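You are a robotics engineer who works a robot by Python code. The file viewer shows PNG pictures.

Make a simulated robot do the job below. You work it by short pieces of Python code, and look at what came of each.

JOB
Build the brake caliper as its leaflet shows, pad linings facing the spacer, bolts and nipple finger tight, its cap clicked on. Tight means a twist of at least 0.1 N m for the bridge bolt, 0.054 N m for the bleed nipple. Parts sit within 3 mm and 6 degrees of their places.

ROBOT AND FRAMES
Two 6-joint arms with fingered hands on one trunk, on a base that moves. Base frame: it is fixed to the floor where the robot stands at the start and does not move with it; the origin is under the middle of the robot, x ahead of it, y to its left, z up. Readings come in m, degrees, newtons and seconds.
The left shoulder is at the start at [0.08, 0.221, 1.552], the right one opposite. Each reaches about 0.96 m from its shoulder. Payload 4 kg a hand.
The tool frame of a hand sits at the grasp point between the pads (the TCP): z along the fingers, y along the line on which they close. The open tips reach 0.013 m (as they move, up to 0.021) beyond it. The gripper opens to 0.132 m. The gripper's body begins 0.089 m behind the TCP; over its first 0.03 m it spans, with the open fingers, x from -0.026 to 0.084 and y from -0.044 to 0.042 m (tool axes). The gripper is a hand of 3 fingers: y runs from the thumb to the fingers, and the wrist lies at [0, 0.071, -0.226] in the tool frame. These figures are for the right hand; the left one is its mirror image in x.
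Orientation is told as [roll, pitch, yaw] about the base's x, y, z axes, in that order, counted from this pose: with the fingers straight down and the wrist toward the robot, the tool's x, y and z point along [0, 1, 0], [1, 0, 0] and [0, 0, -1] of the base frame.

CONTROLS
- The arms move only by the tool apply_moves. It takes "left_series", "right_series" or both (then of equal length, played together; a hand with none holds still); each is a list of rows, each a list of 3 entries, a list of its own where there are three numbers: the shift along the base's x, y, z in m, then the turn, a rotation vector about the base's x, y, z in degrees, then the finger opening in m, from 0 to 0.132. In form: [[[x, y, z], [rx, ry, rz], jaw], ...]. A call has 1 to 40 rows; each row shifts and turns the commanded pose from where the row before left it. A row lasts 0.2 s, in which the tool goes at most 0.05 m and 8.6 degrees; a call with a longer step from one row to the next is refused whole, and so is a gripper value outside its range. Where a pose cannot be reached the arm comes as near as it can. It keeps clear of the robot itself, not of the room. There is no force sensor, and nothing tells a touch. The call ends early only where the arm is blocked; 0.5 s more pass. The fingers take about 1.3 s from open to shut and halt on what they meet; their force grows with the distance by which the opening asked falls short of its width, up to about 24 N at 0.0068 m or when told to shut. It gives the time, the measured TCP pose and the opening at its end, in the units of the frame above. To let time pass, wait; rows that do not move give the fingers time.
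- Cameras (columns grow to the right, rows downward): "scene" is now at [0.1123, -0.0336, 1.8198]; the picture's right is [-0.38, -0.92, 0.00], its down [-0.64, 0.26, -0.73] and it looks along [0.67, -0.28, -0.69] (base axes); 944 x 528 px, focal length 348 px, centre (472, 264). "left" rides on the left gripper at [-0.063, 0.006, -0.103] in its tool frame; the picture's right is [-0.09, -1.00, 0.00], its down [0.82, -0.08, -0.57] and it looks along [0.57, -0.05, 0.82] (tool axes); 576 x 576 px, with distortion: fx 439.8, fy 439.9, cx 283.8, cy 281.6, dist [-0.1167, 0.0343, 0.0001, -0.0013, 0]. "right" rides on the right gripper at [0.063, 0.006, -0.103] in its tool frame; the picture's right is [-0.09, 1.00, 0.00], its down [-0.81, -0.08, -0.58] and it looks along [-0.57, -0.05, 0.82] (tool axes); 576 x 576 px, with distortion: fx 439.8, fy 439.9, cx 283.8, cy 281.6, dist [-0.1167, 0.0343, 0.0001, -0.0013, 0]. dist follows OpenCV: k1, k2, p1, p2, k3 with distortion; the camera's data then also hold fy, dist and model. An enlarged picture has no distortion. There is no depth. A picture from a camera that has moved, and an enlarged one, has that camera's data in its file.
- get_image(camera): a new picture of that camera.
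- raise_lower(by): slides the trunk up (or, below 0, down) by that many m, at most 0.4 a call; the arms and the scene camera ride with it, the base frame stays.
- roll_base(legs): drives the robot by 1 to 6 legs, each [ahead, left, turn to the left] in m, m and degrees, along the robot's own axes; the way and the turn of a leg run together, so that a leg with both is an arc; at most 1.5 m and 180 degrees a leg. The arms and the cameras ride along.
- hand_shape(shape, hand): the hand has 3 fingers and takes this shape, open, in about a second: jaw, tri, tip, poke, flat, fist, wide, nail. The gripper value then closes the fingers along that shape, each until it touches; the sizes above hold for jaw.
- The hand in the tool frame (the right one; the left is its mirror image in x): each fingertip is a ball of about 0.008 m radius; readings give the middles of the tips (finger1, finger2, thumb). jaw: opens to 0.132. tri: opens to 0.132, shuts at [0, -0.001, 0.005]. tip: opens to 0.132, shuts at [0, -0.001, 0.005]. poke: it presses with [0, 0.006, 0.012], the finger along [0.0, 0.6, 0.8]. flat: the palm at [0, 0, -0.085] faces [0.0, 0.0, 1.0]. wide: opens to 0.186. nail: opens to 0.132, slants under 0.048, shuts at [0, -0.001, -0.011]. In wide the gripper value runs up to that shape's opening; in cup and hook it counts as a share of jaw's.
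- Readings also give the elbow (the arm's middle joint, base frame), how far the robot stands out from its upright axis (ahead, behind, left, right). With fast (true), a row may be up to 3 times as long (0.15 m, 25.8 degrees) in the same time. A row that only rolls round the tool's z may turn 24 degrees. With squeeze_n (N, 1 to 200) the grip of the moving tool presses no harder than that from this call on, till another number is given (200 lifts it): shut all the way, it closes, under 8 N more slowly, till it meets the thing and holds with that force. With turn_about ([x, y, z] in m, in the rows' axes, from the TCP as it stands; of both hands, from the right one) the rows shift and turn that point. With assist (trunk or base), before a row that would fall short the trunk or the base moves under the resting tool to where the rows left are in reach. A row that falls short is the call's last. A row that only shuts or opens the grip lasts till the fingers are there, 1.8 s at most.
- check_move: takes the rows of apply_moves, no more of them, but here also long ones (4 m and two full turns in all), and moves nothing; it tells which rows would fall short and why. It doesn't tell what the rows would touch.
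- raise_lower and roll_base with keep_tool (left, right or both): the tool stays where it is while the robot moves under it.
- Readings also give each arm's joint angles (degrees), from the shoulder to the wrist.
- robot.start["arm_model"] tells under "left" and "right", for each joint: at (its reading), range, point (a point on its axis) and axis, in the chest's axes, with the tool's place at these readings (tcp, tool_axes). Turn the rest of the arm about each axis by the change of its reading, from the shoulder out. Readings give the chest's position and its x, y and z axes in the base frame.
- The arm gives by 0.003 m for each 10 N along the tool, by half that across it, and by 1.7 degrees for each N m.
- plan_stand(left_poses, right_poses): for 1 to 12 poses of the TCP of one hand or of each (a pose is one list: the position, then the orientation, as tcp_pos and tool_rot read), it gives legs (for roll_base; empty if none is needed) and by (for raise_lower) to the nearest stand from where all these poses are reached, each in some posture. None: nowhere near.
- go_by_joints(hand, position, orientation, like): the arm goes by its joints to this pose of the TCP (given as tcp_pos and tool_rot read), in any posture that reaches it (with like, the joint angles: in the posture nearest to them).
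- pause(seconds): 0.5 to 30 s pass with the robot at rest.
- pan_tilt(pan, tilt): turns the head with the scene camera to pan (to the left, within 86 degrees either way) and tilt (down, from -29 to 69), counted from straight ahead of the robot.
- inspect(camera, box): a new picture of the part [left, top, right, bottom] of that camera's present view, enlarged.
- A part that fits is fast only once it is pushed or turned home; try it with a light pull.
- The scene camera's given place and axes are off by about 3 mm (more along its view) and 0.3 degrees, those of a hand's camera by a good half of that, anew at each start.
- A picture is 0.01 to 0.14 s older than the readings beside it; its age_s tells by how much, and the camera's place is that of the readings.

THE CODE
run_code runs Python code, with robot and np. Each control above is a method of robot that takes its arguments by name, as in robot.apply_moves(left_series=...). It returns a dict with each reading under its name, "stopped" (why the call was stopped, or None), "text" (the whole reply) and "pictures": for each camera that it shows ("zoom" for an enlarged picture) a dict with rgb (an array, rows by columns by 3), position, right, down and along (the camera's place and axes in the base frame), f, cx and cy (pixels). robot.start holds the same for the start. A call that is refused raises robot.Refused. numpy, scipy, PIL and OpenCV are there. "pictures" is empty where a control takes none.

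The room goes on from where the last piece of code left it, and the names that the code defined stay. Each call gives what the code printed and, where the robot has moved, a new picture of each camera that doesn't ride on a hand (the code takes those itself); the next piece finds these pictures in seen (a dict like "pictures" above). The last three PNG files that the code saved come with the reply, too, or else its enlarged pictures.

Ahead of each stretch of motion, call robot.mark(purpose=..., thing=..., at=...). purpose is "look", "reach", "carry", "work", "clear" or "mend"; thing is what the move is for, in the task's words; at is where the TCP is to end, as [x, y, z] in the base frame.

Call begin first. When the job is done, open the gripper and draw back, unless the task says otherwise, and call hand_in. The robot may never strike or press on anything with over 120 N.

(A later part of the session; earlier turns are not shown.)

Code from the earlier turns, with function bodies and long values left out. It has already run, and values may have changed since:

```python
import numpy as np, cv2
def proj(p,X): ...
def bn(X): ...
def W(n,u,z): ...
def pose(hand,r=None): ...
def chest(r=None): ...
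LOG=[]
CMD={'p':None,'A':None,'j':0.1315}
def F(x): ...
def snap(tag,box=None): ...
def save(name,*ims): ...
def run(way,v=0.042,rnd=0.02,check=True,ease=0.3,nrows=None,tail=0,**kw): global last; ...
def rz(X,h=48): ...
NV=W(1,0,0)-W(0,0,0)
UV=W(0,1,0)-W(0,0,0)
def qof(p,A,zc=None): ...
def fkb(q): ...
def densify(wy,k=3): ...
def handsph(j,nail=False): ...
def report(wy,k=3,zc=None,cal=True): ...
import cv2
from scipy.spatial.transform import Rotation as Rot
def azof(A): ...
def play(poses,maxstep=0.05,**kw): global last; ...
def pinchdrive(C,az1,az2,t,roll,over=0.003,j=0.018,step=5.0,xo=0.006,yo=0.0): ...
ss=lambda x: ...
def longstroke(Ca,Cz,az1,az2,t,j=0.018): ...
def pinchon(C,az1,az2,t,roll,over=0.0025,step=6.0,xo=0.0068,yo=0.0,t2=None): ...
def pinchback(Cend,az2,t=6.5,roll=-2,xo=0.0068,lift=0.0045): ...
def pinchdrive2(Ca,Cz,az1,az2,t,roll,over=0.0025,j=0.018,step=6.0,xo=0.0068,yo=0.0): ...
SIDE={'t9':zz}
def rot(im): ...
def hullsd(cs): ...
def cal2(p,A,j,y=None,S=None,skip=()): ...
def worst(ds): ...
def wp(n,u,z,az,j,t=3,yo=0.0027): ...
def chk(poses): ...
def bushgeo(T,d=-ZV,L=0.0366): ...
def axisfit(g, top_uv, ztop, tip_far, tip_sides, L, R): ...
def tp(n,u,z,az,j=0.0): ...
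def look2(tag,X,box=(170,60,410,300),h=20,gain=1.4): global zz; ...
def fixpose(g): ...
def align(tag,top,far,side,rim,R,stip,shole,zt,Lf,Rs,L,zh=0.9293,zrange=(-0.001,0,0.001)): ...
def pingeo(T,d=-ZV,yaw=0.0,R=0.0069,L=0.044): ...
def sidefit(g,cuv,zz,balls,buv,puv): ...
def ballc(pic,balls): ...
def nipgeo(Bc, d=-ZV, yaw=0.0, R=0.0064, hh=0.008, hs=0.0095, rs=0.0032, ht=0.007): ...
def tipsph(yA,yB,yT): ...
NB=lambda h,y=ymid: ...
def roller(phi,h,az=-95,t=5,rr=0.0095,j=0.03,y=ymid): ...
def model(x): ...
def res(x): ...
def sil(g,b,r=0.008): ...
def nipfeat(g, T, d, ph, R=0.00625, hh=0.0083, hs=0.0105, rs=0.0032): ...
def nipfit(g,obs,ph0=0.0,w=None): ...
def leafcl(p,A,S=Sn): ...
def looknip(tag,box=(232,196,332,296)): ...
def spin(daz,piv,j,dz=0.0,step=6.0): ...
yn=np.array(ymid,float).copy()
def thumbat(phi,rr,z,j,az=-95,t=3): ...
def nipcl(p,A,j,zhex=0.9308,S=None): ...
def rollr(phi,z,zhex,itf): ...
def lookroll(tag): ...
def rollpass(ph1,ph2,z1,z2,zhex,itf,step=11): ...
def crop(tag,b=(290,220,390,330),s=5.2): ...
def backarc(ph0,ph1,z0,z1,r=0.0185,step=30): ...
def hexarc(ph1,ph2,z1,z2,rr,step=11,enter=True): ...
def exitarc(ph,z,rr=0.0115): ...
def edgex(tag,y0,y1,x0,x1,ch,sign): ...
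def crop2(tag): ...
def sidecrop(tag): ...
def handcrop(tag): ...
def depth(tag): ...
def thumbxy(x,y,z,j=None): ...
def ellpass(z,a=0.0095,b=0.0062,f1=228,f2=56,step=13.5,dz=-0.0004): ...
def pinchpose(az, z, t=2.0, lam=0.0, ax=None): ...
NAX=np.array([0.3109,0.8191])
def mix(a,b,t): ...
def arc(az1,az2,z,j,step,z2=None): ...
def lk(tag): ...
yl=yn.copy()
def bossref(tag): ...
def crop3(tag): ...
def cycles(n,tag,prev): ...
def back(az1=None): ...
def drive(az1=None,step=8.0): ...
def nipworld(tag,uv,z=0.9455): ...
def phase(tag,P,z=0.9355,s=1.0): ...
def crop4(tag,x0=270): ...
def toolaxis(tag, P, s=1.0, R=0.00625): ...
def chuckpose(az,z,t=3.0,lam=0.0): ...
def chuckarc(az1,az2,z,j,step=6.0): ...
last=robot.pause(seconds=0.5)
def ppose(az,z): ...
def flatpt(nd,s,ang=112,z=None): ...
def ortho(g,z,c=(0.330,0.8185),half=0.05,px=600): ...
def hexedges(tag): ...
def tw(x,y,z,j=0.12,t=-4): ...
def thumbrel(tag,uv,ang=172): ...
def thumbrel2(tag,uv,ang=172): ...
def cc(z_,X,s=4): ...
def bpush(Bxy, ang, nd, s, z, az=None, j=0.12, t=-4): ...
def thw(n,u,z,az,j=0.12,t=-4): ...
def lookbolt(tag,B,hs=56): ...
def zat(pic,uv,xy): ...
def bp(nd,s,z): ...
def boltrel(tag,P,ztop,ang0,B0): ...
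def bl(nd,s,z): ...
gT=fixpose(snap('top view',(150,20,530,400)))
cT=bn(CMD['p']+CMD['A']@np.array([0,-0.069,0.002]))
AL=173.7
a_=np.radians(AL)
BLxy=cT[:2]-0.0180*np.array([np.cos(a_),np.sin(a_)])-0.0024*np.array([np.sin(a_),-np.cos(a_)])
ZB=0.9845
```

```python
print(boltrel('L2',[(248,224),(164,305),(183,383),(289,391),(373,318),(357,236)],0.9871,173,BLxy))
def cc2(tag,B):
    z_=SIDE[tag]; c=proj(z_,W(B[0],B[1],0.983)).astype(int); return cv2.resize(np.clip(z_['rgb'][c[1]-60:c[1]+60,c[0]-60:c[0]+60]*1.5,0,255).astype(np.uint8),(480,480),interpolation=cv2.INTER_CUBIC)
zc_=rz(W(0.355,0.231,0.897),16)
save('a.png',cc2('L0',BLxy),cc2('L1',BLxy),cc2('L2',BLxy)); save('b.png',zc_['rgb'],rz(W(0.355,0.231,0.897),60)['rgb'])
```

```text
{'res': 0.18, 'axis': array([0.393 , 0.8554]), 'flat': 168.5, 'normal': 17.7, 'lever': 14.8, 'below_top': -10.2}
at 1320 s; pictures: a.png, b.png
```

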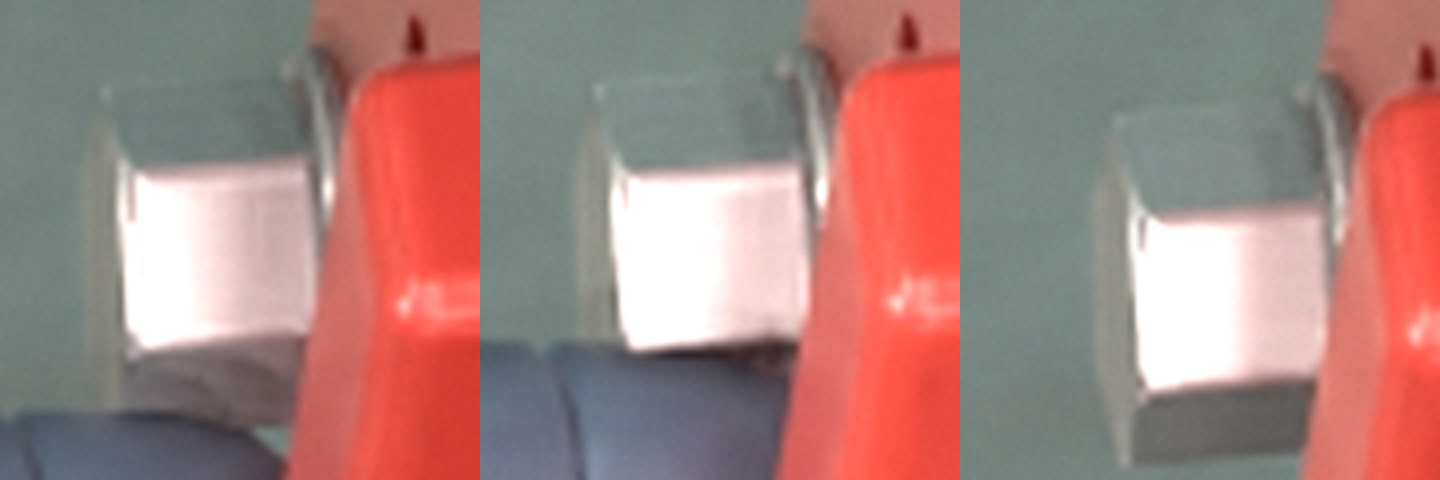

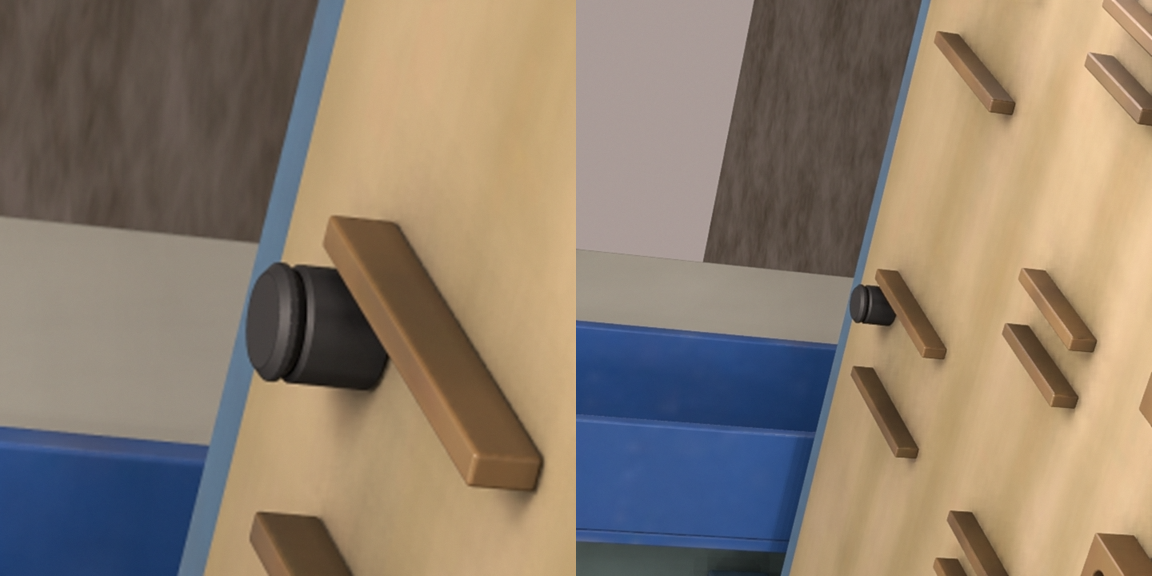

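```python
NXY=np.array([0.3107,0.8186]); JW=0.097
def npush(nd,s,z): return bpush(NXY,172,nd,s,z,az=-86,j=JW,t=-1)
robot.mark(purpose='reach',thing='bleed nipple',at=[float(x) for x in npush(0.016,0.0015,0.9338)[0]])
way=[thw(0.345,0.858,1.004,-95,0.114,-3),thw(0.300,0.832,0.992,-88,0.103,-1.5),npush(0.019,0.002,0.962),npush(0.0175,0.0015,0.942),npush(0.0160,0.0015,0.9338)]
ds=densify(way,3)
report(way,3,cal=False); print([int(leafcl(p,A,handsph(j))[0]*1000) for p,A,j in ds],[worst([cal2(p,A,j,yl)]) for p,A,j in ds[::2]],worst([cal2(*npush(0.008,0.003,0.933),yl,skip=('boss',))]))
```

```text
q6 [56, 58, 60, 63, 65, 67, 66, 65, 64, 63, 62, 61, 61, 60, 60]
D [681, 673, 664, 657, 650, 642, 647, 651, 655, 659, 664, 668, 670, 672, 674]
fore [64, 61, 59, 55, 51, 47, 42, 37, 32, 30, 28, 26, 25, 24, 24]
[77, 68, 58, 49, 41, 33, 34, 38, 43, 44, 42, 41, 40, 39, 39] ['postL 15.4 bridge 16.6', 'rib 19.6 bridge 20.1', 'bridge 22.1 rib 29.3', 'tab 30.4 bridge 32.3', 'tab 22.8 boss 30.5', 'boss 17.6 tab 20.5', 'boss 8.7 web 13.0', 'boss 3.6 web 8.1'] web 3.2 tab 10.4
at 1320 s; pictures: none, as the robot has not moved
```

```python
import inspect as _i
print(CMD)
print(len(way))
for w in way: print(np.round(bn(w[0]),4), w[2])
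print(NXY,NAX)
```

```text
{'p': array([ 1.1958, -0.0131,  0.9952]), 'A': array([[ 0.6494, -0.7586,  0.053 ],
       [-0.7604, -0.6479,  0.0453],
       [ 0.    , -0.0698, -0.9976]]), 'j': 0.12}
5
[0.3392 0.7922 1.0025] 0.114
[0.3021 0.7715 0.9924] 0.103
[0.2962 0.7658 0.963 ] 0.097
[0.2976 0.7651 0.943 ] 0.097
[0.2991 0.7649 0.9348] 0.097
[0.3107 0.8186] [0.3109 0.8191]
at 1320 s; pictures: none, as the robot has not moved
```

```python
run(way,v=0.03,tail=2)
lookroll('np1')
print(hexedges('np1'))
```

```text
t 1322.5 stopped None | tcp [0.2992 0.7662 0.934 ] rot [-0.1, 0.8, -126.4] open 0.0965 tips [[-0.0118, 0.0557, 0.0052], [0.0119, 0.0556, 0.0047], [-0.0004, -0.0578, 0.0039]] q [98.0, 26.9, 0.0, 52.2, -39.0, -60.0, -109.6] chest z 1.5793 {}
   err mm (n,u,z) [ 0.1  1.3 -0.8] rows 8
(-67.92, -28.08, -48.0, 316)
at 1322 s; pictures: scene, a.png
```

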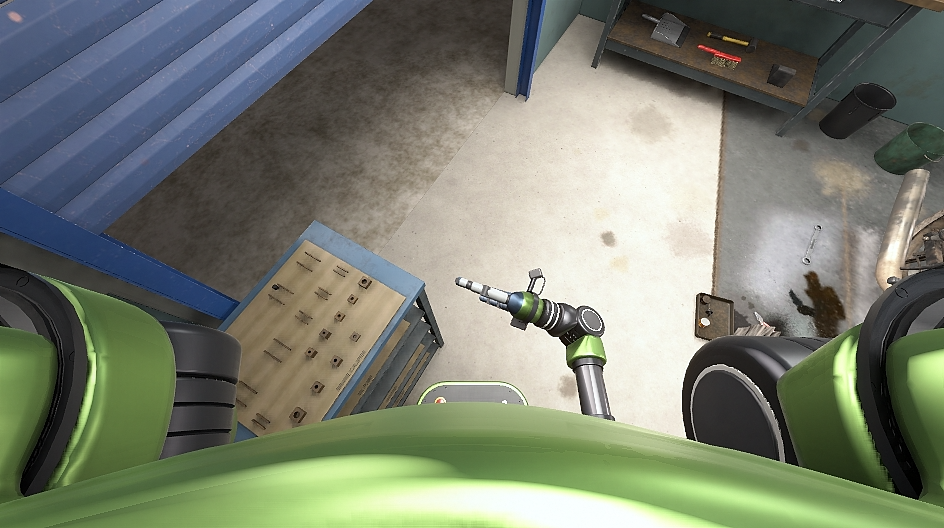

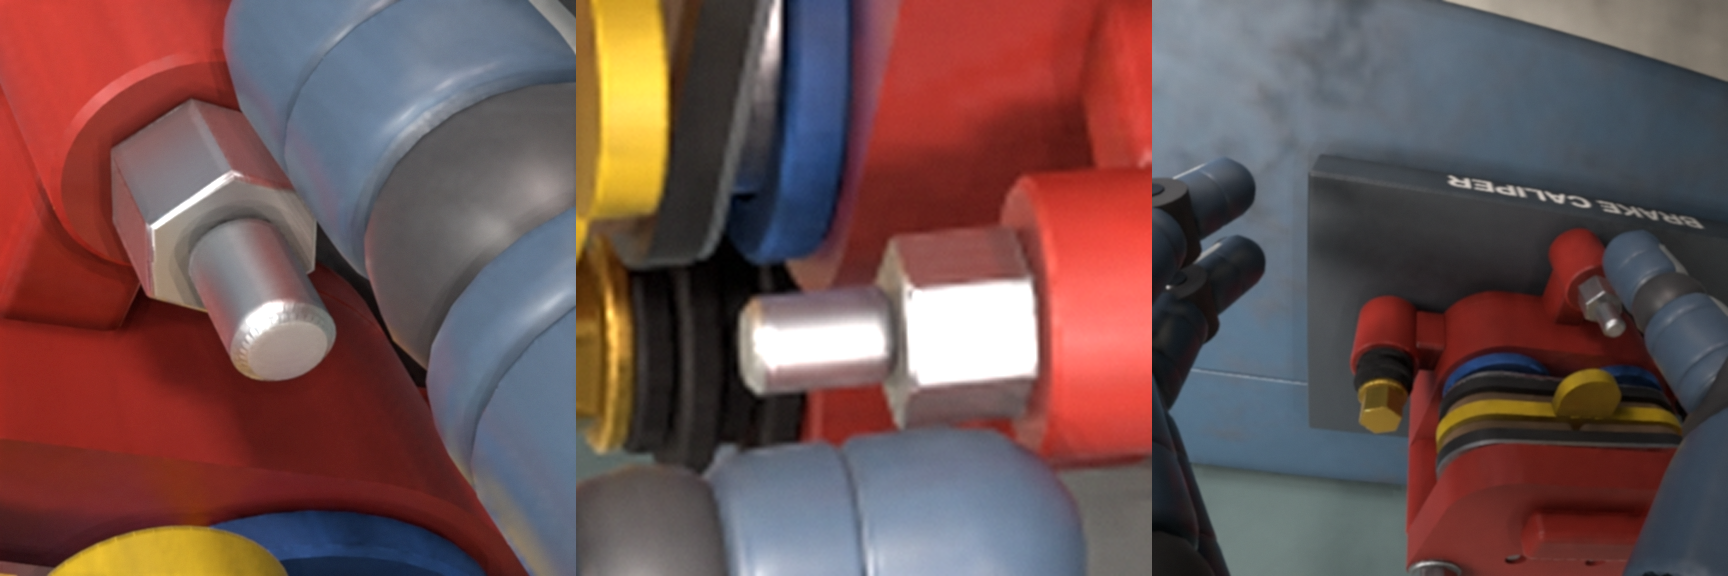

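```python
print(thumbrel2('np1',(232,174)))
print(JW)
print(np.round(bn(CMD['p']),4))
```

```text
('thumb', array([-12.4,  -0.5,  -1.3]), 'normal', 12.2, 'lever', -2.2)
0.097
[0.2991 0.7649 0.9348]
at 1322 s; pictures: none, as the robot has not moved
```

```python
print(thumbrel2('np1',(153,225)))
```

```text
('thumb', array([-17.2,   3.1,  -1.3]), 'normal', 17.4, 'lever', 0.7)
at 1322 s; pictures: none, as the robot has not moved
```

```python
way=[npush(0.0125,0.0028,0.9335),npush(0.004,0.0035,0.9335)]
robot.mark(purpose='work',thing='bleed nipple',at=F(way[-1][0]))
run(way,v=0.004,tail=2)
lookroll('np2')
print(hexedges('np2'))
```

```text
t 1324.1 stopped None | tcp [0.3052 0.7653 0.9346] rot [-0.6, 0.8, -125.2] open 0.0969 tips [[-0.0118, 0.0557, 0.0052], [0.0119, 0.0556, 0.0047], [-0.0004, -0.0578, 0.0039]] q [97.3, 29.2, 0.0, 48.2, -40.1, -60.3, -107.0] chest z 1.5792 {}
   err mm (n,u,z) [-6.   0.1  0.1] rows 7
(-68.88, -29.28, -49.08, 335)
at 1324 s; pictures: scene, a.png
```

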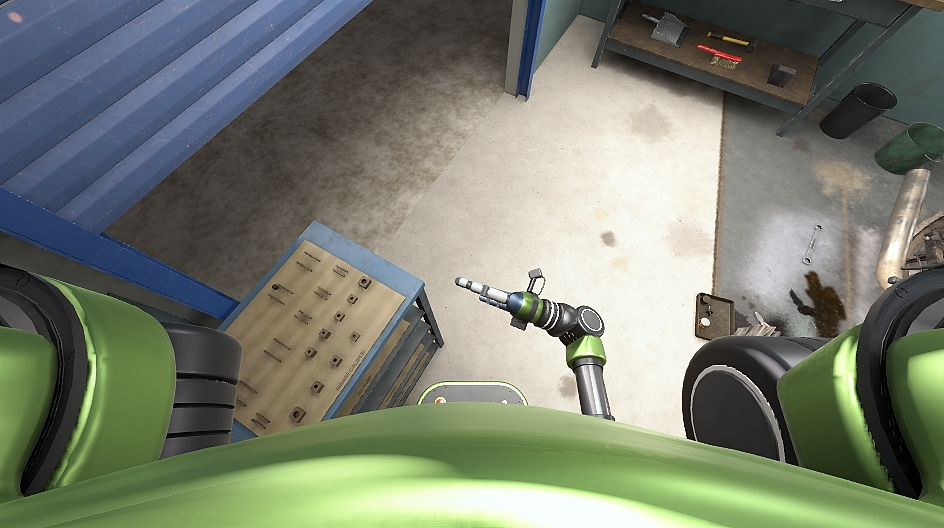

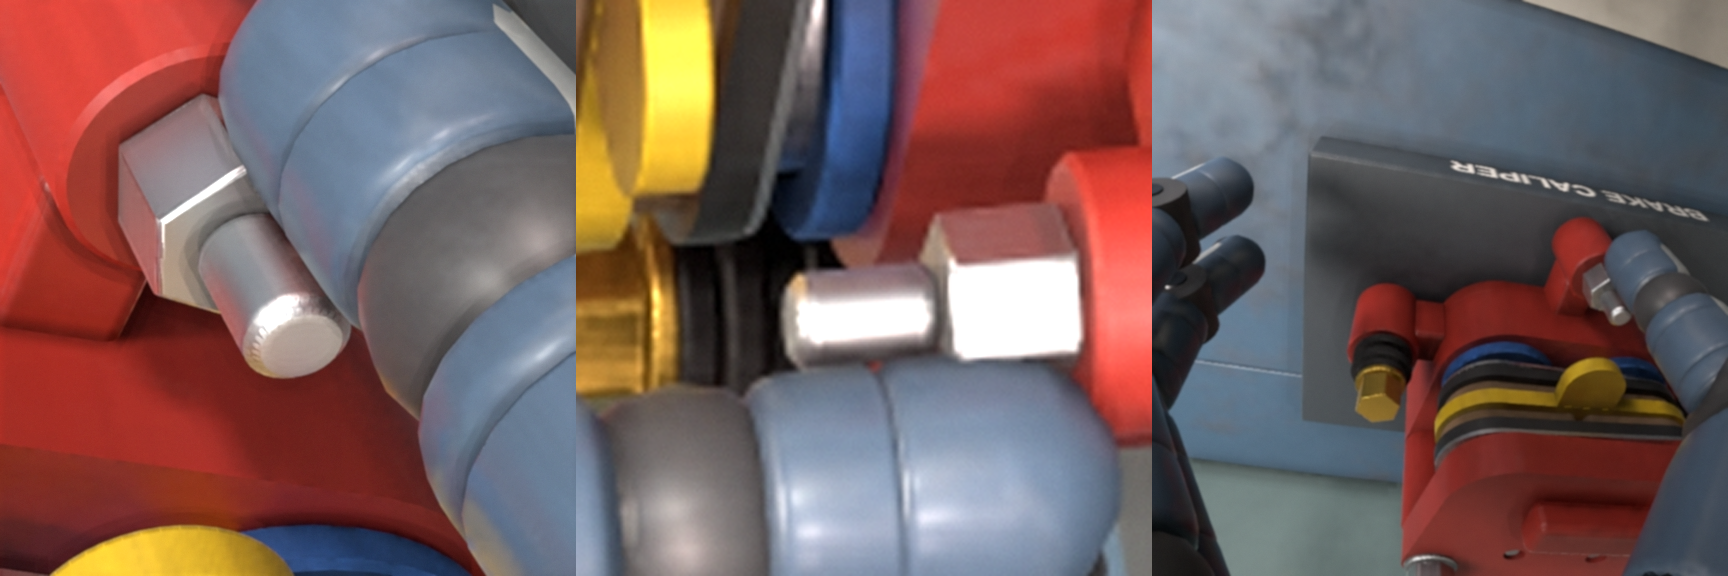

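```python
print(thumbrel2('np2',(161,224)))
print(type(LOG),len(LOG))
e=LOG[-1] if isinstance(LOG,list) else LOG[list(LOG)[-1]]
print(type(e), list(e.keys()) if isinstance(e,dict) else [type(x) for x in e])
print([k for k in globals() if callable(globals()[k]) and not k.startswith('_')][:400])
print(last['text'][:2500])
```

```text
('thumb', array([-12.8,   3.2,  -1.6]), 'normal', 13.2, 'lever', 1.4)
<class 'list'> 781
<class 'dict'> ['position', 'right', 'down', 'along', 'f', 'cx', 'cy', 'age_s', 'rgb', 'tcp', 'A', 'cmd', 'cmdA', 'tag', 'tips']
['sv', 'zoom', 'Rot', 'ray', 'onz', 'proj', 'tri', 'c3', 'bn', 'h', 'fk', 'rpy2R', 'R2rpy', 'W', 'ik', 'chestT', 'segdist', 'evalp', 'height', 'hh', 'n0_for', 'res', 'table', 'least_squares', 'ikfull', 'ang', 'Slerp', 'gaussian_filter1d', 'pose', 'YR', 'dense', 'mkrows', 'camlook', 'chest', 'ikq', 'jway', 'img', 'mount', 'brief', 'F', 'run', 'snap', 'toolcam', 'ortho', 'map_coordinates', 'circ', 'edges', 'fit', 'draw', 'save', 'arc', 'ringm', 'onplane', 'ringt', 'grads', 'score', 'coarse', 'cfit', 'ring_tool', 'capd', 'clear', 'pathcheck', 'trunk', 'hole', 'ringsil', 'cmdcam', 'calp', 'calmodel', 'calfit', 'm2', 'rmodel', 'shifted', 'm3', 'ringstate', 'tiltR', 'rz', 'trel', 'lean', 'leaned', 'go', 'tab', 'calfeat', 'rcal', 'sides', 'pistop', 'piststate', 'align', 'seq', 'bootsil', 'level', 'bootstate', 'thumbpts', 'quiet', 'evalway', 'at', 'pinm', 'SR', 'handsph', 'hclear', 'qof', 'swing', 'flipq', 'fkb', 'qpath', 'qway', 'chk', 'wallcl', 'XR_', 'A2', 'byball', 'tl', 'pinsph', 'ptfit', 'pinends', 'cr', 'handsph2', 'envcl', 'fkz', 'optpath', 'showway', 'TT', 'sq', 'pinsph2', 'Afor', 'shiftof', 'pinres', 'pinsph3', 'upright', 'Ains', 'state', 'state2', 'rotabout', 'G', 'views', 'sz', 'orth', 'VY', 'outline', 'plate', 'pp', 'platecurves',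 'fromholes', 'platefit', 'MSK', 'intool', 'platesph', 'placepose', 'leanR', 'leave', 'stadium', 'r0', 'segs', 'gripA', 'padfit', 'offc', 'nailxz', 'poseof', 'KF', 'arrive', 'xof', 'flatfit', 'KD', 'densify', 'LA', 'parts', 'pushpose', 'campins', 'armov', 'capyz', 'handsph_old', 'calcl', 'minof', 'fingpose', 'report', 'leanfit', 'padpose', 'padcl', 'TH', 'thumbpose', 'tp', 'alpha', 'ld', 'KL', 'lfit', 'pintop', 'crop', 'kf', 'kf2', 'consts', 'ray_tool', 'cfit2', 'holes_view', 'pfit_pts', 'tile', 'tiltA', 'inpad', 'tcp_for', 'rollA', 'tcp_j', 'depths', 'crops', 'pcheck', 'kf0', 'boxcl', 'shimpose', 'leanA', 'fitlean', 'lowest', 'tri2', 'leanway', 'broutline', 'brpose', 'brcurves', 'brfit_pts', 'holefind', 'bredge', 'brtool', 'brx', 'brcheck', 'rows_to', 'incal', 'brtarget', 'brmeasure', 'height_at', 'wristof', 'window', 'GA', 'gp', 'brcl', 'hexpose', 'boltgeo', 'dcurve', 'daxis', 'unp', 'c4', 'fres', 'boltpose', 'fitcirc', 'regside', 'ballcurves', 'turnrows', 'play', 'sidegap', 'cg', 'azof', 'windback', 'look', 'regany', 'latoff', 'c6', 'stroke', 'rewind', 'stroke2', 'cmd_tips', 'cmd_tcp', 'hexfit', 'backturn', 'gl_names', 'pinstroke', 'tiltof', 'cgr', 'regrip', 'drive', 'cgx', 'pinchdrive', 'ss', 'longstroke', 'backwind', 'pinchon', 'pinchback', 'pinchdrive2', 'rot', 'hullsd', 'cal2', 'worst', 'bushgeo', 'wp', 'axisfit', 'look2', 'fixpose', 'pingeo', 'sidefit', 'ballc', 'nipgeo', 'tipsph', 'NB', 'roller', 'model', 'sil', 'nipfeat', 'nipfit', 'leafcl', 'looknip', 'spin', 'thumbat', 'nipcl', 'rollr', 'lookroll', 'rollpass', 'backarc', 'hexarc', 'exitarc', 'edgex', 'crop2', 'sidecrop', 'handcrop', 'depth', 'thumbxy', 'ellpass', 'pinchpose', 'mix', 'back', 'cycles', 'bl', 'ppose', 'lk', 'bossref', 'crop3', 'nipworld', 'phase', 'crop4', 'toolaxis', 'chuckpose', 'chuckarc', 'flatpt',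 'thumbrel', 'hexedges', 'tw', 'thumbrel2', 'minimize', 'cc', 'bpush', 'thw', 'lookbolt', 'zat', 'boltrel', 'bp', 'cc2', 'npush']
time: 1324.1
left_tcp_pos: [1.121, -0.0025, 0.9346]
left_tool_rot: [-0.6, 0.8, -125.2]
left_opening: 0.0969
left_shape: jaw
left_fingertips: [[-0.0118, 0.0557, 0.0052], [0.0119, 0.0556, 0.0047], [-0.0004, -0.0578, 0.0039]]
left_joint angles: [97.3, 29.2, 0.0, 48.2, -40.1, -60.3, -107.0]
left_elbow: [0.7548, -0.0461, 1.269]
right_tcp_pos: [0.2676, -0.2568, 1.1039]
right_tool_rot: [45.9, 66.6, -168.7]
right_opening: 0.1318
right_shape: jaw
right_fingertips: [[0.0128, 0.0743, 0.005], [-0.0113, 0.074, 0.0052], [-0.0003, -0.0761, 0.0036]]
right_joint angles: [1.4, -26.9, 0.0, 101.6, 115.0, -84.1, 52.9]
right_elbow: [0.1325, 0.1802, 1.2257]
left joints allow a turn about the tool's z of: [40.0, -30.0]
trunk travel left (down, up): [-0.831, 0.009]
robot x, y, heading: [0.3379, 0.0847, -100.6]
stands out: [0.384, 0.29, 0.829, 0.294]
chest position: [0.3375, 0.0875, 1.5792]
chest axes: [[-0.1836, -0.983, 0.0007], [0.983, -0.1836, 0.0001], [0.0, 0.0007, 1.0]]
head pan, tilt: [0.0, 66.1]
at 1324 s; pictures: none, as the robot has not moved
```

```python
q1=np.array([98.0, 26.9, 0.0, 52.2, -39.0, -60.0, -109.6]); q2=np.array([97.3, 29.2, 0.0, 48.2, -40.1, -60.3, -107.0])
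pa,Aa=fkb(q1); pb,Ab=fkb(q2)
print('fk diff',np.round((bn(pb)-bn(pa))*1000,1),np.round(Rot.from_matrix(Ab@Aa.T).as_rotvec(degrees=True),2))
pm,Am=pose('left')
print('fk-meas',np.round((bn(pb)-bn(pm))*1000,1),np.round(Rot.from_matrix(Ab@Am.T).as_rotvec(degrees=True),2))
qc=qof(CMD['p'],CMD['A']); qm=qof(pm,Am); print('qc',np.round(qc,2)); print('qm',np.round(qm,2)); print('dq',np.round(qm-qc,2))
# joint torques for 10 N at thumb along -n
th=pm+Am@np.array([0,-0.058,0.004]); Fw=-10*(np.cos(np.radians(-8))*NV+np.sin(np.radians(-8))*UV)
tau=[]
for i in range(7):
    if i==2: tau.append(0); continue
    qq=q2.copy(); qq[i]+=0.1; p_,A_=fkb(qq); tau.append(Fw@((p_+A_@np.array([0,-0.058,0.004]))-(pb+Ab@np.array([0,-0.058,0.004])))/np.radians(0.1))
print('tau/10N',np.round(tau,2))
rv=Rot.from_matrix(Am@CMD['A'].T).as_rotvec(degrees=True); print('rot err (n,u,z)',round(rv@NV,2),round(rv@UV,2),round(rv[2],2))
for e in LOG[-90:]:
    if e['tag'].endswith(' z') or e['tag'].endswith('z'): continue
    rv=Rot.from_matrix(e['A']@e['cmdA'].T).as_rotvec(degrees=True); d=(e['tcp']-e['cmd'])*1000
    print(e['tag'],'d',np.round([d@NV,d@UV,d[2]],1),'r',np.round([rv@NV,rv@UV,rv[2]],2),'az',round(azof(e['cmdA'])),'thumb y',e['tips'][2][1])
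```

```text
fk diff [ 7.8 -0.2 -1.4] [0.23 0.49 1.23]
fk-meas [-1.3  3.9 -1.3] [-0.15  0.11 -0.02]
qc [  96.46   28.82    0.     48.53  -40.3   -59.41 -106.81]
qm [  96.69   28.57    0.     49.01  -40.38  -60.75 -106.48]
dq [ 0.23 -0.25  0.    0.48 -0.07 -1.34  0.33]
tau/10N [ 5.12 -4.55  0.   -2.38 -1.3  -2.26 -0.48]
rot err (n,u,z) -0.25 0.58 1.31
f4 d [0.9 0.5 3.1] r [ 0.05  0.08 -0.11] az -123 thumb y -0.0095
f5 d [ 1.4 -1.5  0.7] r [-0.03  0.14 -0.01] az -123 thumb y -0.0166
g2 d [-0.7  0.8  1.2] r [-0.09  0.02  0.14] az -70 thumb y -0.0093
g4 d [0.  0.1 3.1] r [ 0.17 -0.11  0.4 ] az -123 thumb y -0.0089
c50 d [-2.4  3.4  1.7] r [0.1  0.53 0.45] az -123 thumb y -0.0086
c51 d [1.2 0.4 2. ] r [ 0.08 -0.05  0.4 ] az -123 thumb y -0.0086
c52 d [ 4.7 -1.8  0.7] r [-1.09 -1.54  1.6 ] az -123 thumb y -0.0124
h1 d [0.1 0.6 1. ] r [0.05 0.05 0.  ] az -84 thumb y -0.0174
h4 d [-3.4  2.   2. ] r [0.21 0.34 0.76] az -123 thumb y -0.0097
h5 d [-3.1  2.8  2.5] r [0.38 0.59 0.63] az -123 thumb y -0.0075
i0 d [0.2 1.1 1. ] r [-0.08  0.12  0.19] az -100 thumb y -0.0161
j2 d [-0.4  0.2  0.9] r [-0.42 -0.02 -0.13] az -99 thumb y -0.0098
j4 d [0.1 6.1 3.3] r [0.62 0.15 2.58] az -118 thumb y 0.0023
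k0 d [ 1.4 -1.5  2.1] r [ 0.36 -0.01  2.39] az -108 thumb y -0.018
m0 d [-0.6  0.1  0.7] r [-0.02  0.16  0.06] az -84 thumb y -0.0147
m2 d [-0.4  1.7  2.4] r [ 0.12 -0.22  0.29] az -84 thumb y -0.0091
m3 d [0.9 2.2 2. ] r [0.14 0.17 0.18] az -103 thumb y -0.0075
m4 d [-0.8  2.9  3.2] r [ 0.47 -0.19  0.19] az -123 thumb y -0.0071
n0 d [-0.1  1.4 -0.9] r [-0.04  0.41 -0.04] az -99 thumb y -0.0163
n2 d [2.1 2.3 1.7] r [ 0.3  -0.05 -0.  ] az -99 thumb y -0.0075
n3 d [2.3 1.6 2.7] r [0.4  0.15 0.27] az -114 thumb y -0.0062
n4 d [4.9 2.7 2.9] r [-0.38 -1.53  1.54] az -123 thumb y -0.0065
o0 d [ 0.  -0.3  0.6] r [ 0.23  0.17 -0.02] az -99 thumb y -0.0164
p0 d [-0.9  0.1  0.2] r [-0.2  0.1  0. ] az -90 thumb y -0.039
p1 d [-5.  -0.3 -0.3] r [-0.2   0.6   0.92] az -90 thumb y -0.0393
p2 d [-2.1 -0.8 -0. ] r [-0.1  0.1  0.5] az -90 thumb y -0.0387
q1 d [-1.9  2.1  0.4] r [ 0.  -0.   0.5] az -90 thumb y -0.0432
q2 d [1.7 3.3 4.7] r [ 0.4  -0.7  -0.13] az -90 thumb y -0.0351
q3 d [-1.7 -1.3 -0.2] r [-0.05  0.09  0.12] az -90 thumb y -0.0388
q3 wide d [-1.7 -1.3 -0.2] r [-0.05  0.09  0.12] az -90 thumb y -0.0388
w0 d [0.1 1.  0.7] r [-0.2   0.2   0.11] az -90 thumb y -0.0693
w1 d [-5.5  1.7 -0.4] r [-0.21  0.4   1.53] az -90 thumb y -0.0707
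w2 d [-4.5  1.5 -0.7] r [-0.3   0.4   1.43] az -90 thumb y -0.0707
w3 d [-5.7  1.4 -0.9] r [-0.21  0.4   1.53] az -90 thumb y -0.0707
w4 d [ 1.2  0.2 -0.8] r [-0.2   0.2   0.21] az -90 thumb y -0.0691
R0 d [0.6 0.9 0.4] r [-0.24  0.18  0.3 ] az -128 thumb y -0.0691
R1 d [0.4 0.2 0.6] r [-0.24  0.18  0.3 ] az -128 thumb y -0.0691
R2 d [-8.   5.8 -0.3] r [0.18 0.24 1.62] az -128 thumb y -0.0685
R3 d [-6.   3.7  0. ] r [0.2  0.1  1.51] az -128 thumb y -0.0681
R4 d [1.3 2.1 1.2] r [-0.08  0.06  0.1 ] az -128 thumb y -0.0721
L0 d [ 1.3  0.7 -0.5] r [-0.28  0.15  0.11] az -99 thumb y -0.069
top view d [-2.   1.5  0.3] r [-0.14  0.19 -0.02] az -99 thumb y -0.069
L1 d [-6.   0.3  0.6] r [0.16 0.38 1.53] az -99 thumb y -0.0683
L2 d [0.9 0.4 0.3] r [-0.36  0.26 -0.09] az -99 thumb y -0.0688
np1 d [ 0.1  1.3 -0.8] r [-0.21  0.09  0.1 ] az -86 thumb y -0.0578
np2 d [-6.   0.1  0.1] r [-0.25  0.58  1.31] az -86 thumb y -0.0578
at 1324 s; pictures: none, as the robot has not moved
```

```python
def sway(t0,t1,box):
    a=SIDE[t0]['rgb'].astype(np.float32); b=SIDE[t1]['rgb'].astype(np.float32)
    x0,y0,x1,y1=box; T=a[y0:y1,x0:x1]
    r=cv2.matchTemplate(b,T,cv2.TM_CCOEFF_NORMED); iy,ix=np.unravel_index(r.argmax(),r.shape)
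    def sub(v,i): 
        if i<=0 or i>=len(v)-1: return 0
        return 0.5*(v[i-1]-v[i+1])/(v[i-1]-2*v[i]+v[i+1])
    dx=ix+sub(r[iy],ix)-x0-(SIDE[t1]['cx']-SIDE[t0]['cx']); dy=iy+sub(r[:,ix],iy)-y0-(SIDE[t1]['cy']-SIDE[t0]['cy'])
    return np.round([dx,dy],1),round(float(r.max()),3)
for t0,ts in [('p0',['p1','p2','q1','q2','q3']),('w0',['w1','w2','w3','w4']),('R1',['R0','R2','R3','R4']),('L0',['L1','L2']),('np1',['np2'])]:
    for t in ts:
        print(t0,t,sway(t0,t,(120,40,500,220)),sway(t0,t,(380,100,520,470)))
save('a.png',SIDE['R1']['rgb'],SIDE['R2']['rgb'],SIDE['L1']['rgb'])
```

```text
p0 p1 (array([  7.4, -31.5]), 0.971) (array([ 2.2, -7.3]), 0.88)
p0 p2 (array([  1.6, -26.8]), 0.979) (array([ 0.5, -3.2]), 0.872)
p0 q1 (array([ -6., -40.]), 0.699) (array([-16.5, -64.9]), 0.656)
p0 q2 (array([ 13.4, 166.1]), 0.279) (array([-0.5, -2.5]), 0.529)
p0 q3 (array([-47.3,   1. ]), 0.89) (array([-49.5,   0.4]), 0.729)
w0 w1 (array([ 3.4, -7.6]), 0.986) (array([ 2.8, -8.1]), 0.995)
w0 w2 (array([ 1.6, -8.7]), 0.987) (array([ 0.8, -8.2]), 0.994)
w0 w3 (array([  2.6, -11.2]), 0.985) (array([  1.5, -11.4]), 0.994)
w0 w4 (array([-1.7, -1.1]), 0.979) (array([-1.8, -3.8]), 0.994)
R1 R0 (array([-14.4, 187.9]), 0.596) (array([ -9. , -77.9]), 0.366)
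R1 R2 (array([ 66.9, -29.2]), 0.851) (array([ 18.8, -66.5]), 0.947)
R1 R3 (array([ 63.1, -21. ]), 0.85) (array([ 16.6, -57.7]), 0.946)
R1 R4 (array([ -4.3, 342.4]), 0.583) (array([ -1.1, -80.1]), 0.936)
L0 L1 (array([ 14.8, -47.1]), 0.96) (array([ 5.8, -8.5]), 0.989)
L0 L2 (array([-82.4,  49.9]), 0.931) (array([-1.8,  1.9]), 0.977)
np1 np2 (array([ 4.1, -9.9]), 0.984) (array([ 3.1, -9.5]), 0.991)
at 1324 s; pictures: a.png
```

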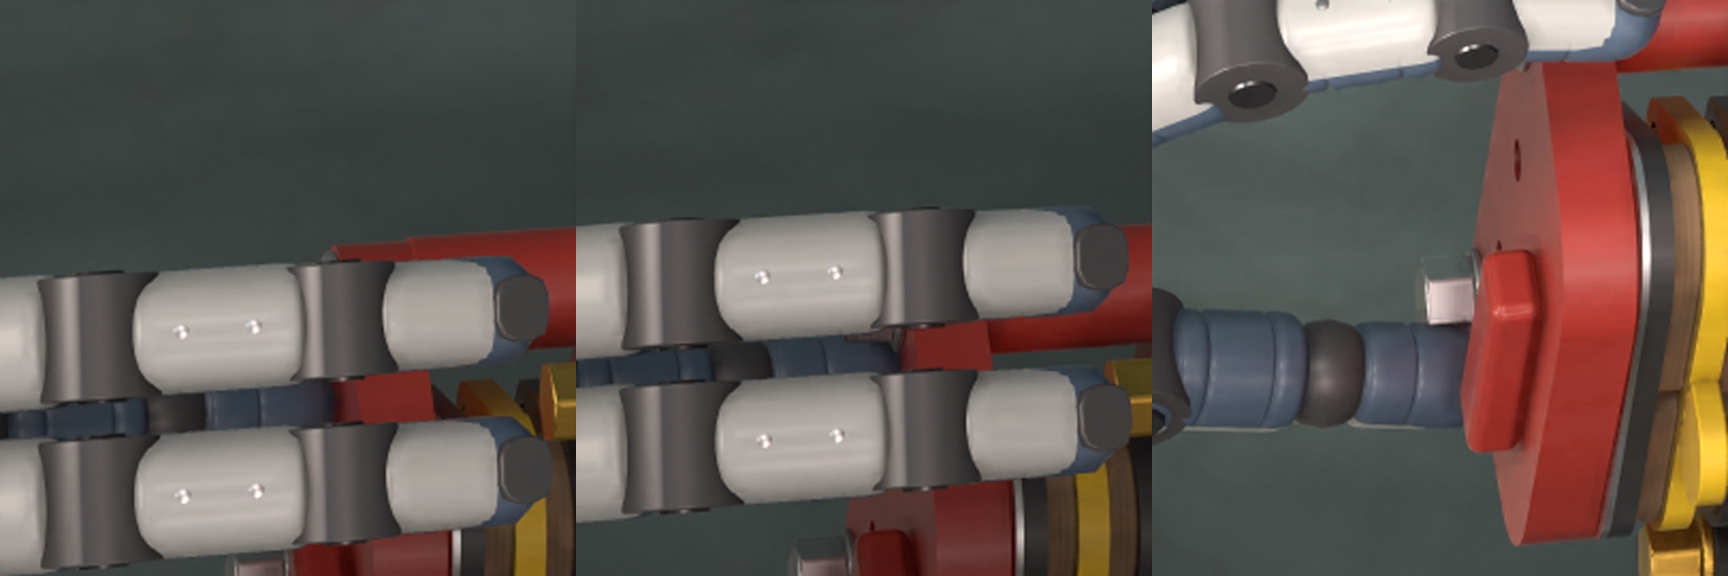

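```python
for nd,s in [(-0.001,0.0035),(-0.001,0.008),(-0.003,0.008)]:
    p_,A_,j_=npush(nd,s,0.9335); print(nd,s,worst([cal2(p_,A_,j_,y=yn)]), {k:round(v*1000,1) for k,v in cal2(p_,A_,j_,y=yn).items()})
ST={}
def state(tag):
    pm,Am=pose('left'); rv=Rot.from_matrix(Am@CMD['A'].T).as_rotvec(degrees=True); d=(pm-CMD['p'])*1000
    ST[tag]=dict(q=np.array(last['left_joint angles']),cmd=(CMD['p'].copy(),CMD['A'].copy()),p=pm,A=Am,chest=chest(),scene=robot.get_image(camera='scene')['pictures']['scene']['rgb'],base=last['robot x, y, heading'])
    print(tag,'d',np.round([d@NV,d@UV,d[2]],1),'r',np.round([rv@NV,rv@UV,rv[2]],2),'chest',last['chest position'],last['robot x, y, heading'])
state_=state
state_('np2')
```

```text
-0.001 0.0035 boss -1.5 web 1.1 {'bridge': 13.7, 'rib': 25.6, 'stack': 15.6, 'boot': 14.2, 'tab': 1.5, 'house': 8.8, 'postL': 64.8, 'postR': 56.2, 'earL': 51.6, 'earR': 32.6, 'boss': -1.5, 'web': 1.1, 'gpL': 48.8, 'gpR': 34.5}
-0.001 0.008 boss -1.5 web 1.4 {'bridge': 13.1, 'rib': 25.0, 'stack': 15.0, 'boot': 13.6, 'tab': 2.7, 'house': 8.2, 'postL': 63.0, 'postR': 55.4, 'earL': 47.7, 'earR': 28.3, 'boss': -1.5, 'web': 1.4, 'gpL': 45.0, 'gpR': 30.2}
-0.003 0.008 boss -1.5 tab 0.8 {'bridge': 11.1, 'rib': 23.0, 'stack': 13.1, 'boot': 11.6, 'tab': 0.8, 'house': 6.3, 'postL': 61.1, 'postR': 53.9, 'earL': 46.7, 'earR': 27.7, 'boss': -1.5, 'web': 1.3, 'gpL': 44.0, 'gpR': 29.7}
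np2 d [-6.   0.1  0.1] r [-0.25  0.58  1.31] chest [0.3375, 0.0875, 1.5792] [0.3379, 0.0847, -100.6]
at 1324 s; pictures: none, as the robot has not moved
```

```python
way=[npush(-0.001,0.0045,0.9335)]
robot.mark(purpose='work',thing='bleed nipple',at=F(way[-1][0]))
run(way,v=0.002,tail=2)
state_('np3')
lookroll('np3')
print(hexedges('np3'), sway('np1','np3',(380,100,520,300)), sway('np1','np2',(380,100,520,300)))
```

```text
t 1325.9 stopped None | tcp [0.3174 0.7686 0.9346] rot [-0.3, 0.9, -126.2] open 0.0991 tips [[-0.0118, 0.0557, 0.0052], [0.0119, 0.0556, 0.0047], [0.0001, -0.0628, 0.0034]] q [97.0, 30.6, 0.0, 46.3, -40.2, -59.0, -106.8] chest z 1.5786 {}
   err mm (n,u,z) [1.1 3.1 0.1] rows 6
np3 d [1.1 3.1 0.1] r [-0.12  0.29  0.3 ] chest [0.3405, 0.0853, 1.5786] [0.3384, 0.0845, -100.6]
(-66.02, -26.86, -46.44, 301) (array([-1.1, -1.2]), 0.981) (array([ 3.3, -9.4]), 0.989)
at 1326 s; pictures: scene, a.png
```

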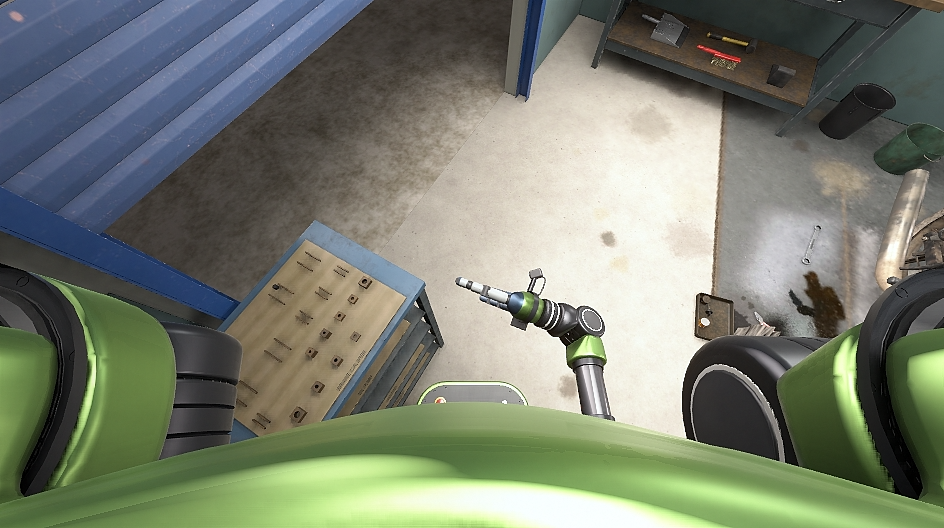

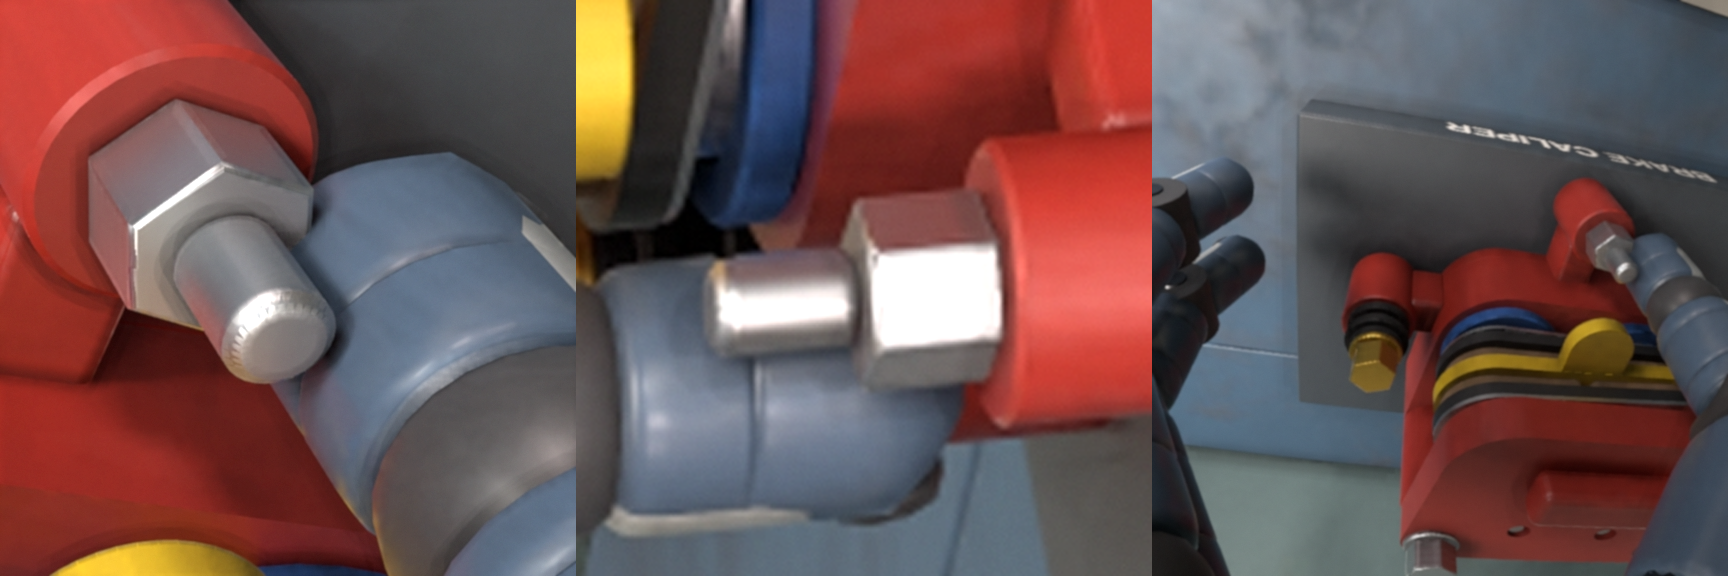

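```python
for i,e in enumerate(LOG):
    if 395<=i<=511 and not e['tag'].endswith('z'):
        rv=Rot.from_matrix(e['A']@e['cmdA'].T).as_rotvec(degrees=True); d=(e['tcp']-e['cmd'])*1000; T=np.array(e['tips'])*1000
        print(i,e['tag'].ljust(8),'az',round(azof(e['cmdA'])),'z',round(e['tcp'][2],4),'d',np.round([d@NV,d@UV,d[2]],1),'r',np.round([rv@NV,rv@UV,rv[2]],2),'yA,yB,yT',np.round(T[:,1],1),'z',np.round(T[:,2],1))
```

```text
395 b1 low   az 90 z 0.9208 d [0.3 0.6 1.1] r [ 0.1  -0.2  -0.31] yA,yB,yT [ 18.5  19.2 -20.1] z [6.4 4.7 4.1]
396 b1 closed az 90 z 0.9209 d [0.3 1.  1.2] r [ 0.1  -0.2  -0.31] yA,yB,yT [ 7.7  9.7 -9.4] z [5.2 5.2 3.8]
398 b1 lifted az 90 z 0.9469 d [-0.7 -0.8  1.2] r [ 0.2 -0.1 -0.3] yA,yB,yT [ 7.7  9.7 -9.4] z [5.2 5.2 3.8]
400 b1 cal hov az -172 z 1.0172 d [-0.4 -1.6  1.4] r [ 0.18  0.3  -0.58] yA,yB,yT [ 7.5  9.1 -9.4] z [3.9 4.  3.8]
407 b1 t1    az 68 z 0.9934 d [-0.9 -1.   3.1] r [-0.05 -0.32 -0.2 ] yA,yB,yT [  6.2   7.8 -10.1] z [4.5 3.8 2.6]
409 b1 t2    az -115 z 0.9934 d [-0.4 -0.8  3.1] r [-0.19 -0.   -0.33] yA,yB,yT [ 6.2  9.2 -9. ] z [4.5 5.  2.9]
412 b1 t3    az -115 z 0.991 d [-1.4  0.  -1.4] r [-0.11  0.71 -0.51] yA,yB,yT [ 8.3  8.5 -9.8] z [5.1 4.6 3.6]
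413 b2 hov   az 90 z 0.9397 d [-1.4  1.   0.5] r [ 0.3  -0.1  -0.51] yA,yB,yT [ 19.   17.7 -19.1] z [5.3 4.5 4. ]
418 b2 cal hov az -172 z 1.0145 d [-1.7 -0.1 -0.8] r [ 0.27  0.27 -0.68] yA,yB,yT [ 7.5  7.  -9.4] z [4.3 4.7 2. ]
422 b2 in1   az -172 z 0.9907 d [-0.6  0.6 -0.3] r [ 0.27  0.27 -0.68] yA,yB,yT [ 7.7  7.  -9.4] z [4.8 4.7 2. ]
424 b2 t1    az -115 z 0.9897 d [-0.8  0.4 -0.9] r [-0.16  0.2  -0.44] yA,yB,yT [ 7.2  7.  -9.4] z [5.2 3.6 2. ]
426 b2 r1    az -172 z 0.9905 d [-0.2 -0.3 -2.1] r [-0.06  0.4  -0.22] yA,yB,yT [ 18.   17.5 -19.6] z [4.6 4.8 3.9]
428 b2 t2    az -114 z 0.9912 d [-0.9 -1.  -1.1] r [-0.04  0.67  2.24] yA,yB,yT [  5.8   6.8 -10.3] z [5.1 4.6 4.4]
431 b2 t3    az -116 z 0.9951 d [-1.2 -0.9  3.2] r [-0.07  0.8   2.42] yA,yB,yT [  6.7   4.9 -10.4] z [3.3 3.1 3.9]
433 b2 r3    az -178 z 0.9912 d [-1.8 -2.8 -0.8] r [0.16 0.61 2.48] yA,yB,yT [ 17.   17.6 -18.8] z [4.3 5.4 3.2]
435 b2 t4    az -114 z 0.9914 d [-7.6 -7.9 -0.2] r [ -0.83  -0.46 158.67] yA,yB,yT [13.2  6.7 -8.4] z [5.1 5.2 3.5]
437 b2 t5    az -60 z 0.9957 d [-0.1  1.   2.9] r [-0.99  0.12 -0.47] yA,yB,yT [ 9.3  3.8 -6.6] z [4.2 3.9 2.6]
439 b2 r5    az -58 z 0.9909 d [ 0.4 -0.7  0.4] r [-0.86  0.06 -0.53] yA,yB,yT [ 18.5  19.6 -19.2] z [5.1 4.7 3.8]
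441 b2 t6    az -141 z 0.9889 d [-0.1  3.  -0.2] r [ 0.28  0.61 -0.53] yA,yB,yT [ 5.7 10.4 -8.4] z [4.6 4.1 3.6]
444 b2 t7    az -140 z 0.9882 d [ 0.3  0.1 -0.9] r [-0.06  0.86 -0.62] yA,yB,yT [10.8  9.3 -9.4] z [4.1 4.8 2.1]
447 b2 t8    az -110 z 0.9888 d [-1.7 -0.  -0.3] r [-0.32  0.86 -0.53] yA,yB,yT [ 7.9  8.1 -7.2] z [3.  3.6 0.9]
449 b2 t9    az -140 z 0.9916 d [0.1 0.9 3.8] r [ 0.11  0.49 -0.43] yA,yB,yT [ 7.3  6.5 -2.7] z [ 3.1  2.9 -1.5]
451 b2 r9    az -101 z 0.9891 d [0.4 0.5 4.1] r [-0.53  0.41 -0.62] yA,yB,yT [ 15.6  16.  -18.2] z [5.  5.4 3.7]
453 b2 t10   az -140 z 0.9871 d [ 0.4 -0.1  1.8] r [-0.26  1.09 -0.53] yA,yB,yT [ 10.7   2.3 -10.5] z [3.7 3.1 2.9]
455 b2 t11   az -140 z 0.987 d [ 1.1 -0.7  1.7] r [-0.24  0.45 -0.21] yA,yB,yT [10.1  7.7 -8.7] z [3.1 3.8 1.8]
457 b2 t12   az -126 z 0.9873 d [-1.3 -0.4  2. ] r [-0.41  0.79 -0.22] yA,yB,yT [ 8.9  7.7 -8.3] z [4.1 3.8 1.6]
459 b2 t13   az -140 z 0.9877 d [-0.9  0.3  2.4] r [-0.14  0.79 -0.12] yA,yB,yT [ 8.9  6.9 -6.6] z [4.1 4.2 1.2]
461 b2 t14   az -112 z 0.9887 d [ 1.4 -0.6  4.3] r [-0.61  0.36 -0.32] yA,yB,yT [ 10.6   0.5 -10. ] z [4.7 2.6 2. ]
463 b2 t15   az -138 z 0.9872 d [1.1 0.7 2.8] r [ 0.17  0.69 -0.19] yA,yB,yT [ 8.7 -2.1 -7. ] z [4.8 0.7 1.4]
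465 b2 r15   az -108 z 0.9894 d [-0.8  0.4  0.3] r [-0.54  0.6  -0.54] yA,yB,yT [ 16.   15.9 -17.1] z [5.7 5.2 3.6]
467 b2 t16   az -139 z 0.988 d [ 0.8 -1.4  2.9] r [ 0.06  0.84 -0.37] yA,yB,yT [12.9  3.5 -9.4] z [4.8 3.7 2.9]
469 b2 t17   az -112 z 0.9883 d [0.4 2.3 3.2] r [-0.28  0.65 -0.45] yA,yB,yT [12.3 -0.3 -7.3] z [4.5 1.4 1.9]
471 t17b     az -112 z 0.9883 d [0.4 2.3 3.2] r [-0.28  0.65 -0.45] yA,yB,yT [12.3 -0.3 -7.3] z [4.5 1.4 1.9]
473 b2 r17   az -103 z 0.9914 d [ 0.1  0.  -1.1] r [-0.37  0.6  -0.45] yA,yB,yT [ 16.8  18.2 -17.4] z [5.6 5.2 3.9]
475 b2 t18   az -131 z 0.9895 d [ 4.2 -0.8  4. ] r [-0.24  0.34 -0.41] yA,yB,yT [ -5.9  10.5 -11.9] z [1.  4.3 4. ]
477 b2 r18   az -131 z 0.997 d [-0.7 -0.6 -0.5] r [-0.12  0.77 -0.55] yA,yB,yT [ 14.6  17.4 -19. ] z [4.5 5.4 3.7]
479 b1 r3    az -175 z 0.9949 d [-0.7  0.7  0.1] r [ 0.24  0.72 -0.74] yA,yB,yT [ 17.   17.4 -19. ] z [4.9 5.4 3.7]
481 b1 t4    az -115 z 0.9912 d [0.2 1.7 1.3] r [ 0.03  0.53 -0.86] yA,yB,yT [ 0.8 11.3 -6.9] z [1.8 6.9 3.2]
483 b1 r4    az -175 z 0.9931 d [-0.1  1.8 -0.6] r [-0.05  0.6  -0.8 ] yA,yB,yT [ 17.8  17.4 -18.7] z [4.9 5.  3.9]
485 b1 t5    az -112 z 0.9912 d [-2.4  2.9  2.1] r [-0.27  0.65 -0.96] yA,yB,yT [ 0.7 13.9 -8.4] z [2.3 7.1 3.6]
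487 b1 r5    az 180 z 0.9943 d [-2.1  0.1  1.2] r [-0.1   0.6  -0.69] yA,yB,yT [ 16.5  16.2 -18.6] z [4.8 5.7 4.1]
489 b1 t6    az 96 z 0.9883 d [-2.8 -0.1  1.8] r [ 0.5   0.05 -0.4 ] yA,yB,yT [ -3.8   7.9 -11.4] z [0.  3.9 2.2]
491 b1 r6    az 131 z 0.9931 d [-0.1 -0.1  0.1] r [ 0.53  0.46 -0.8 ] yA,yB,yT [ 17.3  17.  -17.9] z [5.6 5.3 4. ]
493 b1 t7    az 83 z 0.9885 d [ 0.6 -0.2  2.3] r [ 0.58 -0.18 -0.91] yA,yB,yT [ -6.4   9.4 -12.8] z [0.3 4.6 1.4]
495 b1 t8    az 38 z 0.9877 d [ 2.  -1.1  1.5] r [-0.1  -0.84 -0.47] yA,yB,yT [ -6.4  10.4 -12.8] z [0.3 4.9 1.4]
497 b1 r8    az 158 z 0.9942 d [-1.4 -0.5  1. ] r [ 0.23  0.55 -1.1 ] yA,yB,yT [ 16.3  16.7 -17.8] z [4.5 5.2 4.1]
499 b1 t9    az 88 z 0.9895 d [1.1 0.4 3.3] r [ 0.49 -0.32 -0.94] yA,yB,yT [ -6.9   9.3 -12.1] z [0.2 4.6 2.5]
501 b1 t10   az 58 z 0.9881 d [-0.4 -0.4  1.9] r [ 0.34 -0.21 -0.4 ] yA,yB,yT [ -6.9   9.3 -12.1] z [0.2 4.6 2.5]
503 b1 t11   az 38 z 0.988 d [ 1.1 -1.1  1.8] r [ 0.12 -0.8  -0.25] yA,yB,yT [ -6.9  10.4 -13.2] z [0.2 5.1 2.2]
505 b1 r11   az 110 z 0.9947 d [-2.  -0.3  1.5] r [ 0.69  0.46 -0.58] yA,yB,yT [ 16.8  16.8 -18.5] z [5.1 6.2 3.5]
507 b1 t12   az 76 z 0.9903 d [ 2.4 -0.2  3.6] r [ 0.73 -0.39 -0.72] yA,yB,yT [ -5.8  10.5 -10.1] z [-0.1  5.7  2.5]
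509 b2 r19   az 142 z 0.9935 d [-0.5 -0.6  0.1] r [ 0.23  0.45 -0.79] yA,yB,yT [ 16.9  18.4 -18.5] z [5.1 5.2 4. ]
511 b2 t20   az 120 z 0.988 d [2.7 2.4 1.3] r [ 0.63 -0.1  -1.05] yA,yB,yT [-9.6  8.6 -3. ] z [-2.7  2.6  0.1]
at 1326 s; pictures: none, as the robot has not moved
```

```python
import linecache
ks=[k for k in linecache.cache if not k.endswith('.py')]
print(len(ks),ks[-5:], bpush.__code__.co_filename, npush.__code__.co_filename, pinchdrive.__code__.co_filename, longstroke.__code__.co_filename)
```

```text
785 ['code780', 'code781', 'code782', 'code783', 'code784'] code754 code769 code554 code561
at 1326 s; pictures: none, as the robot has not moved
```

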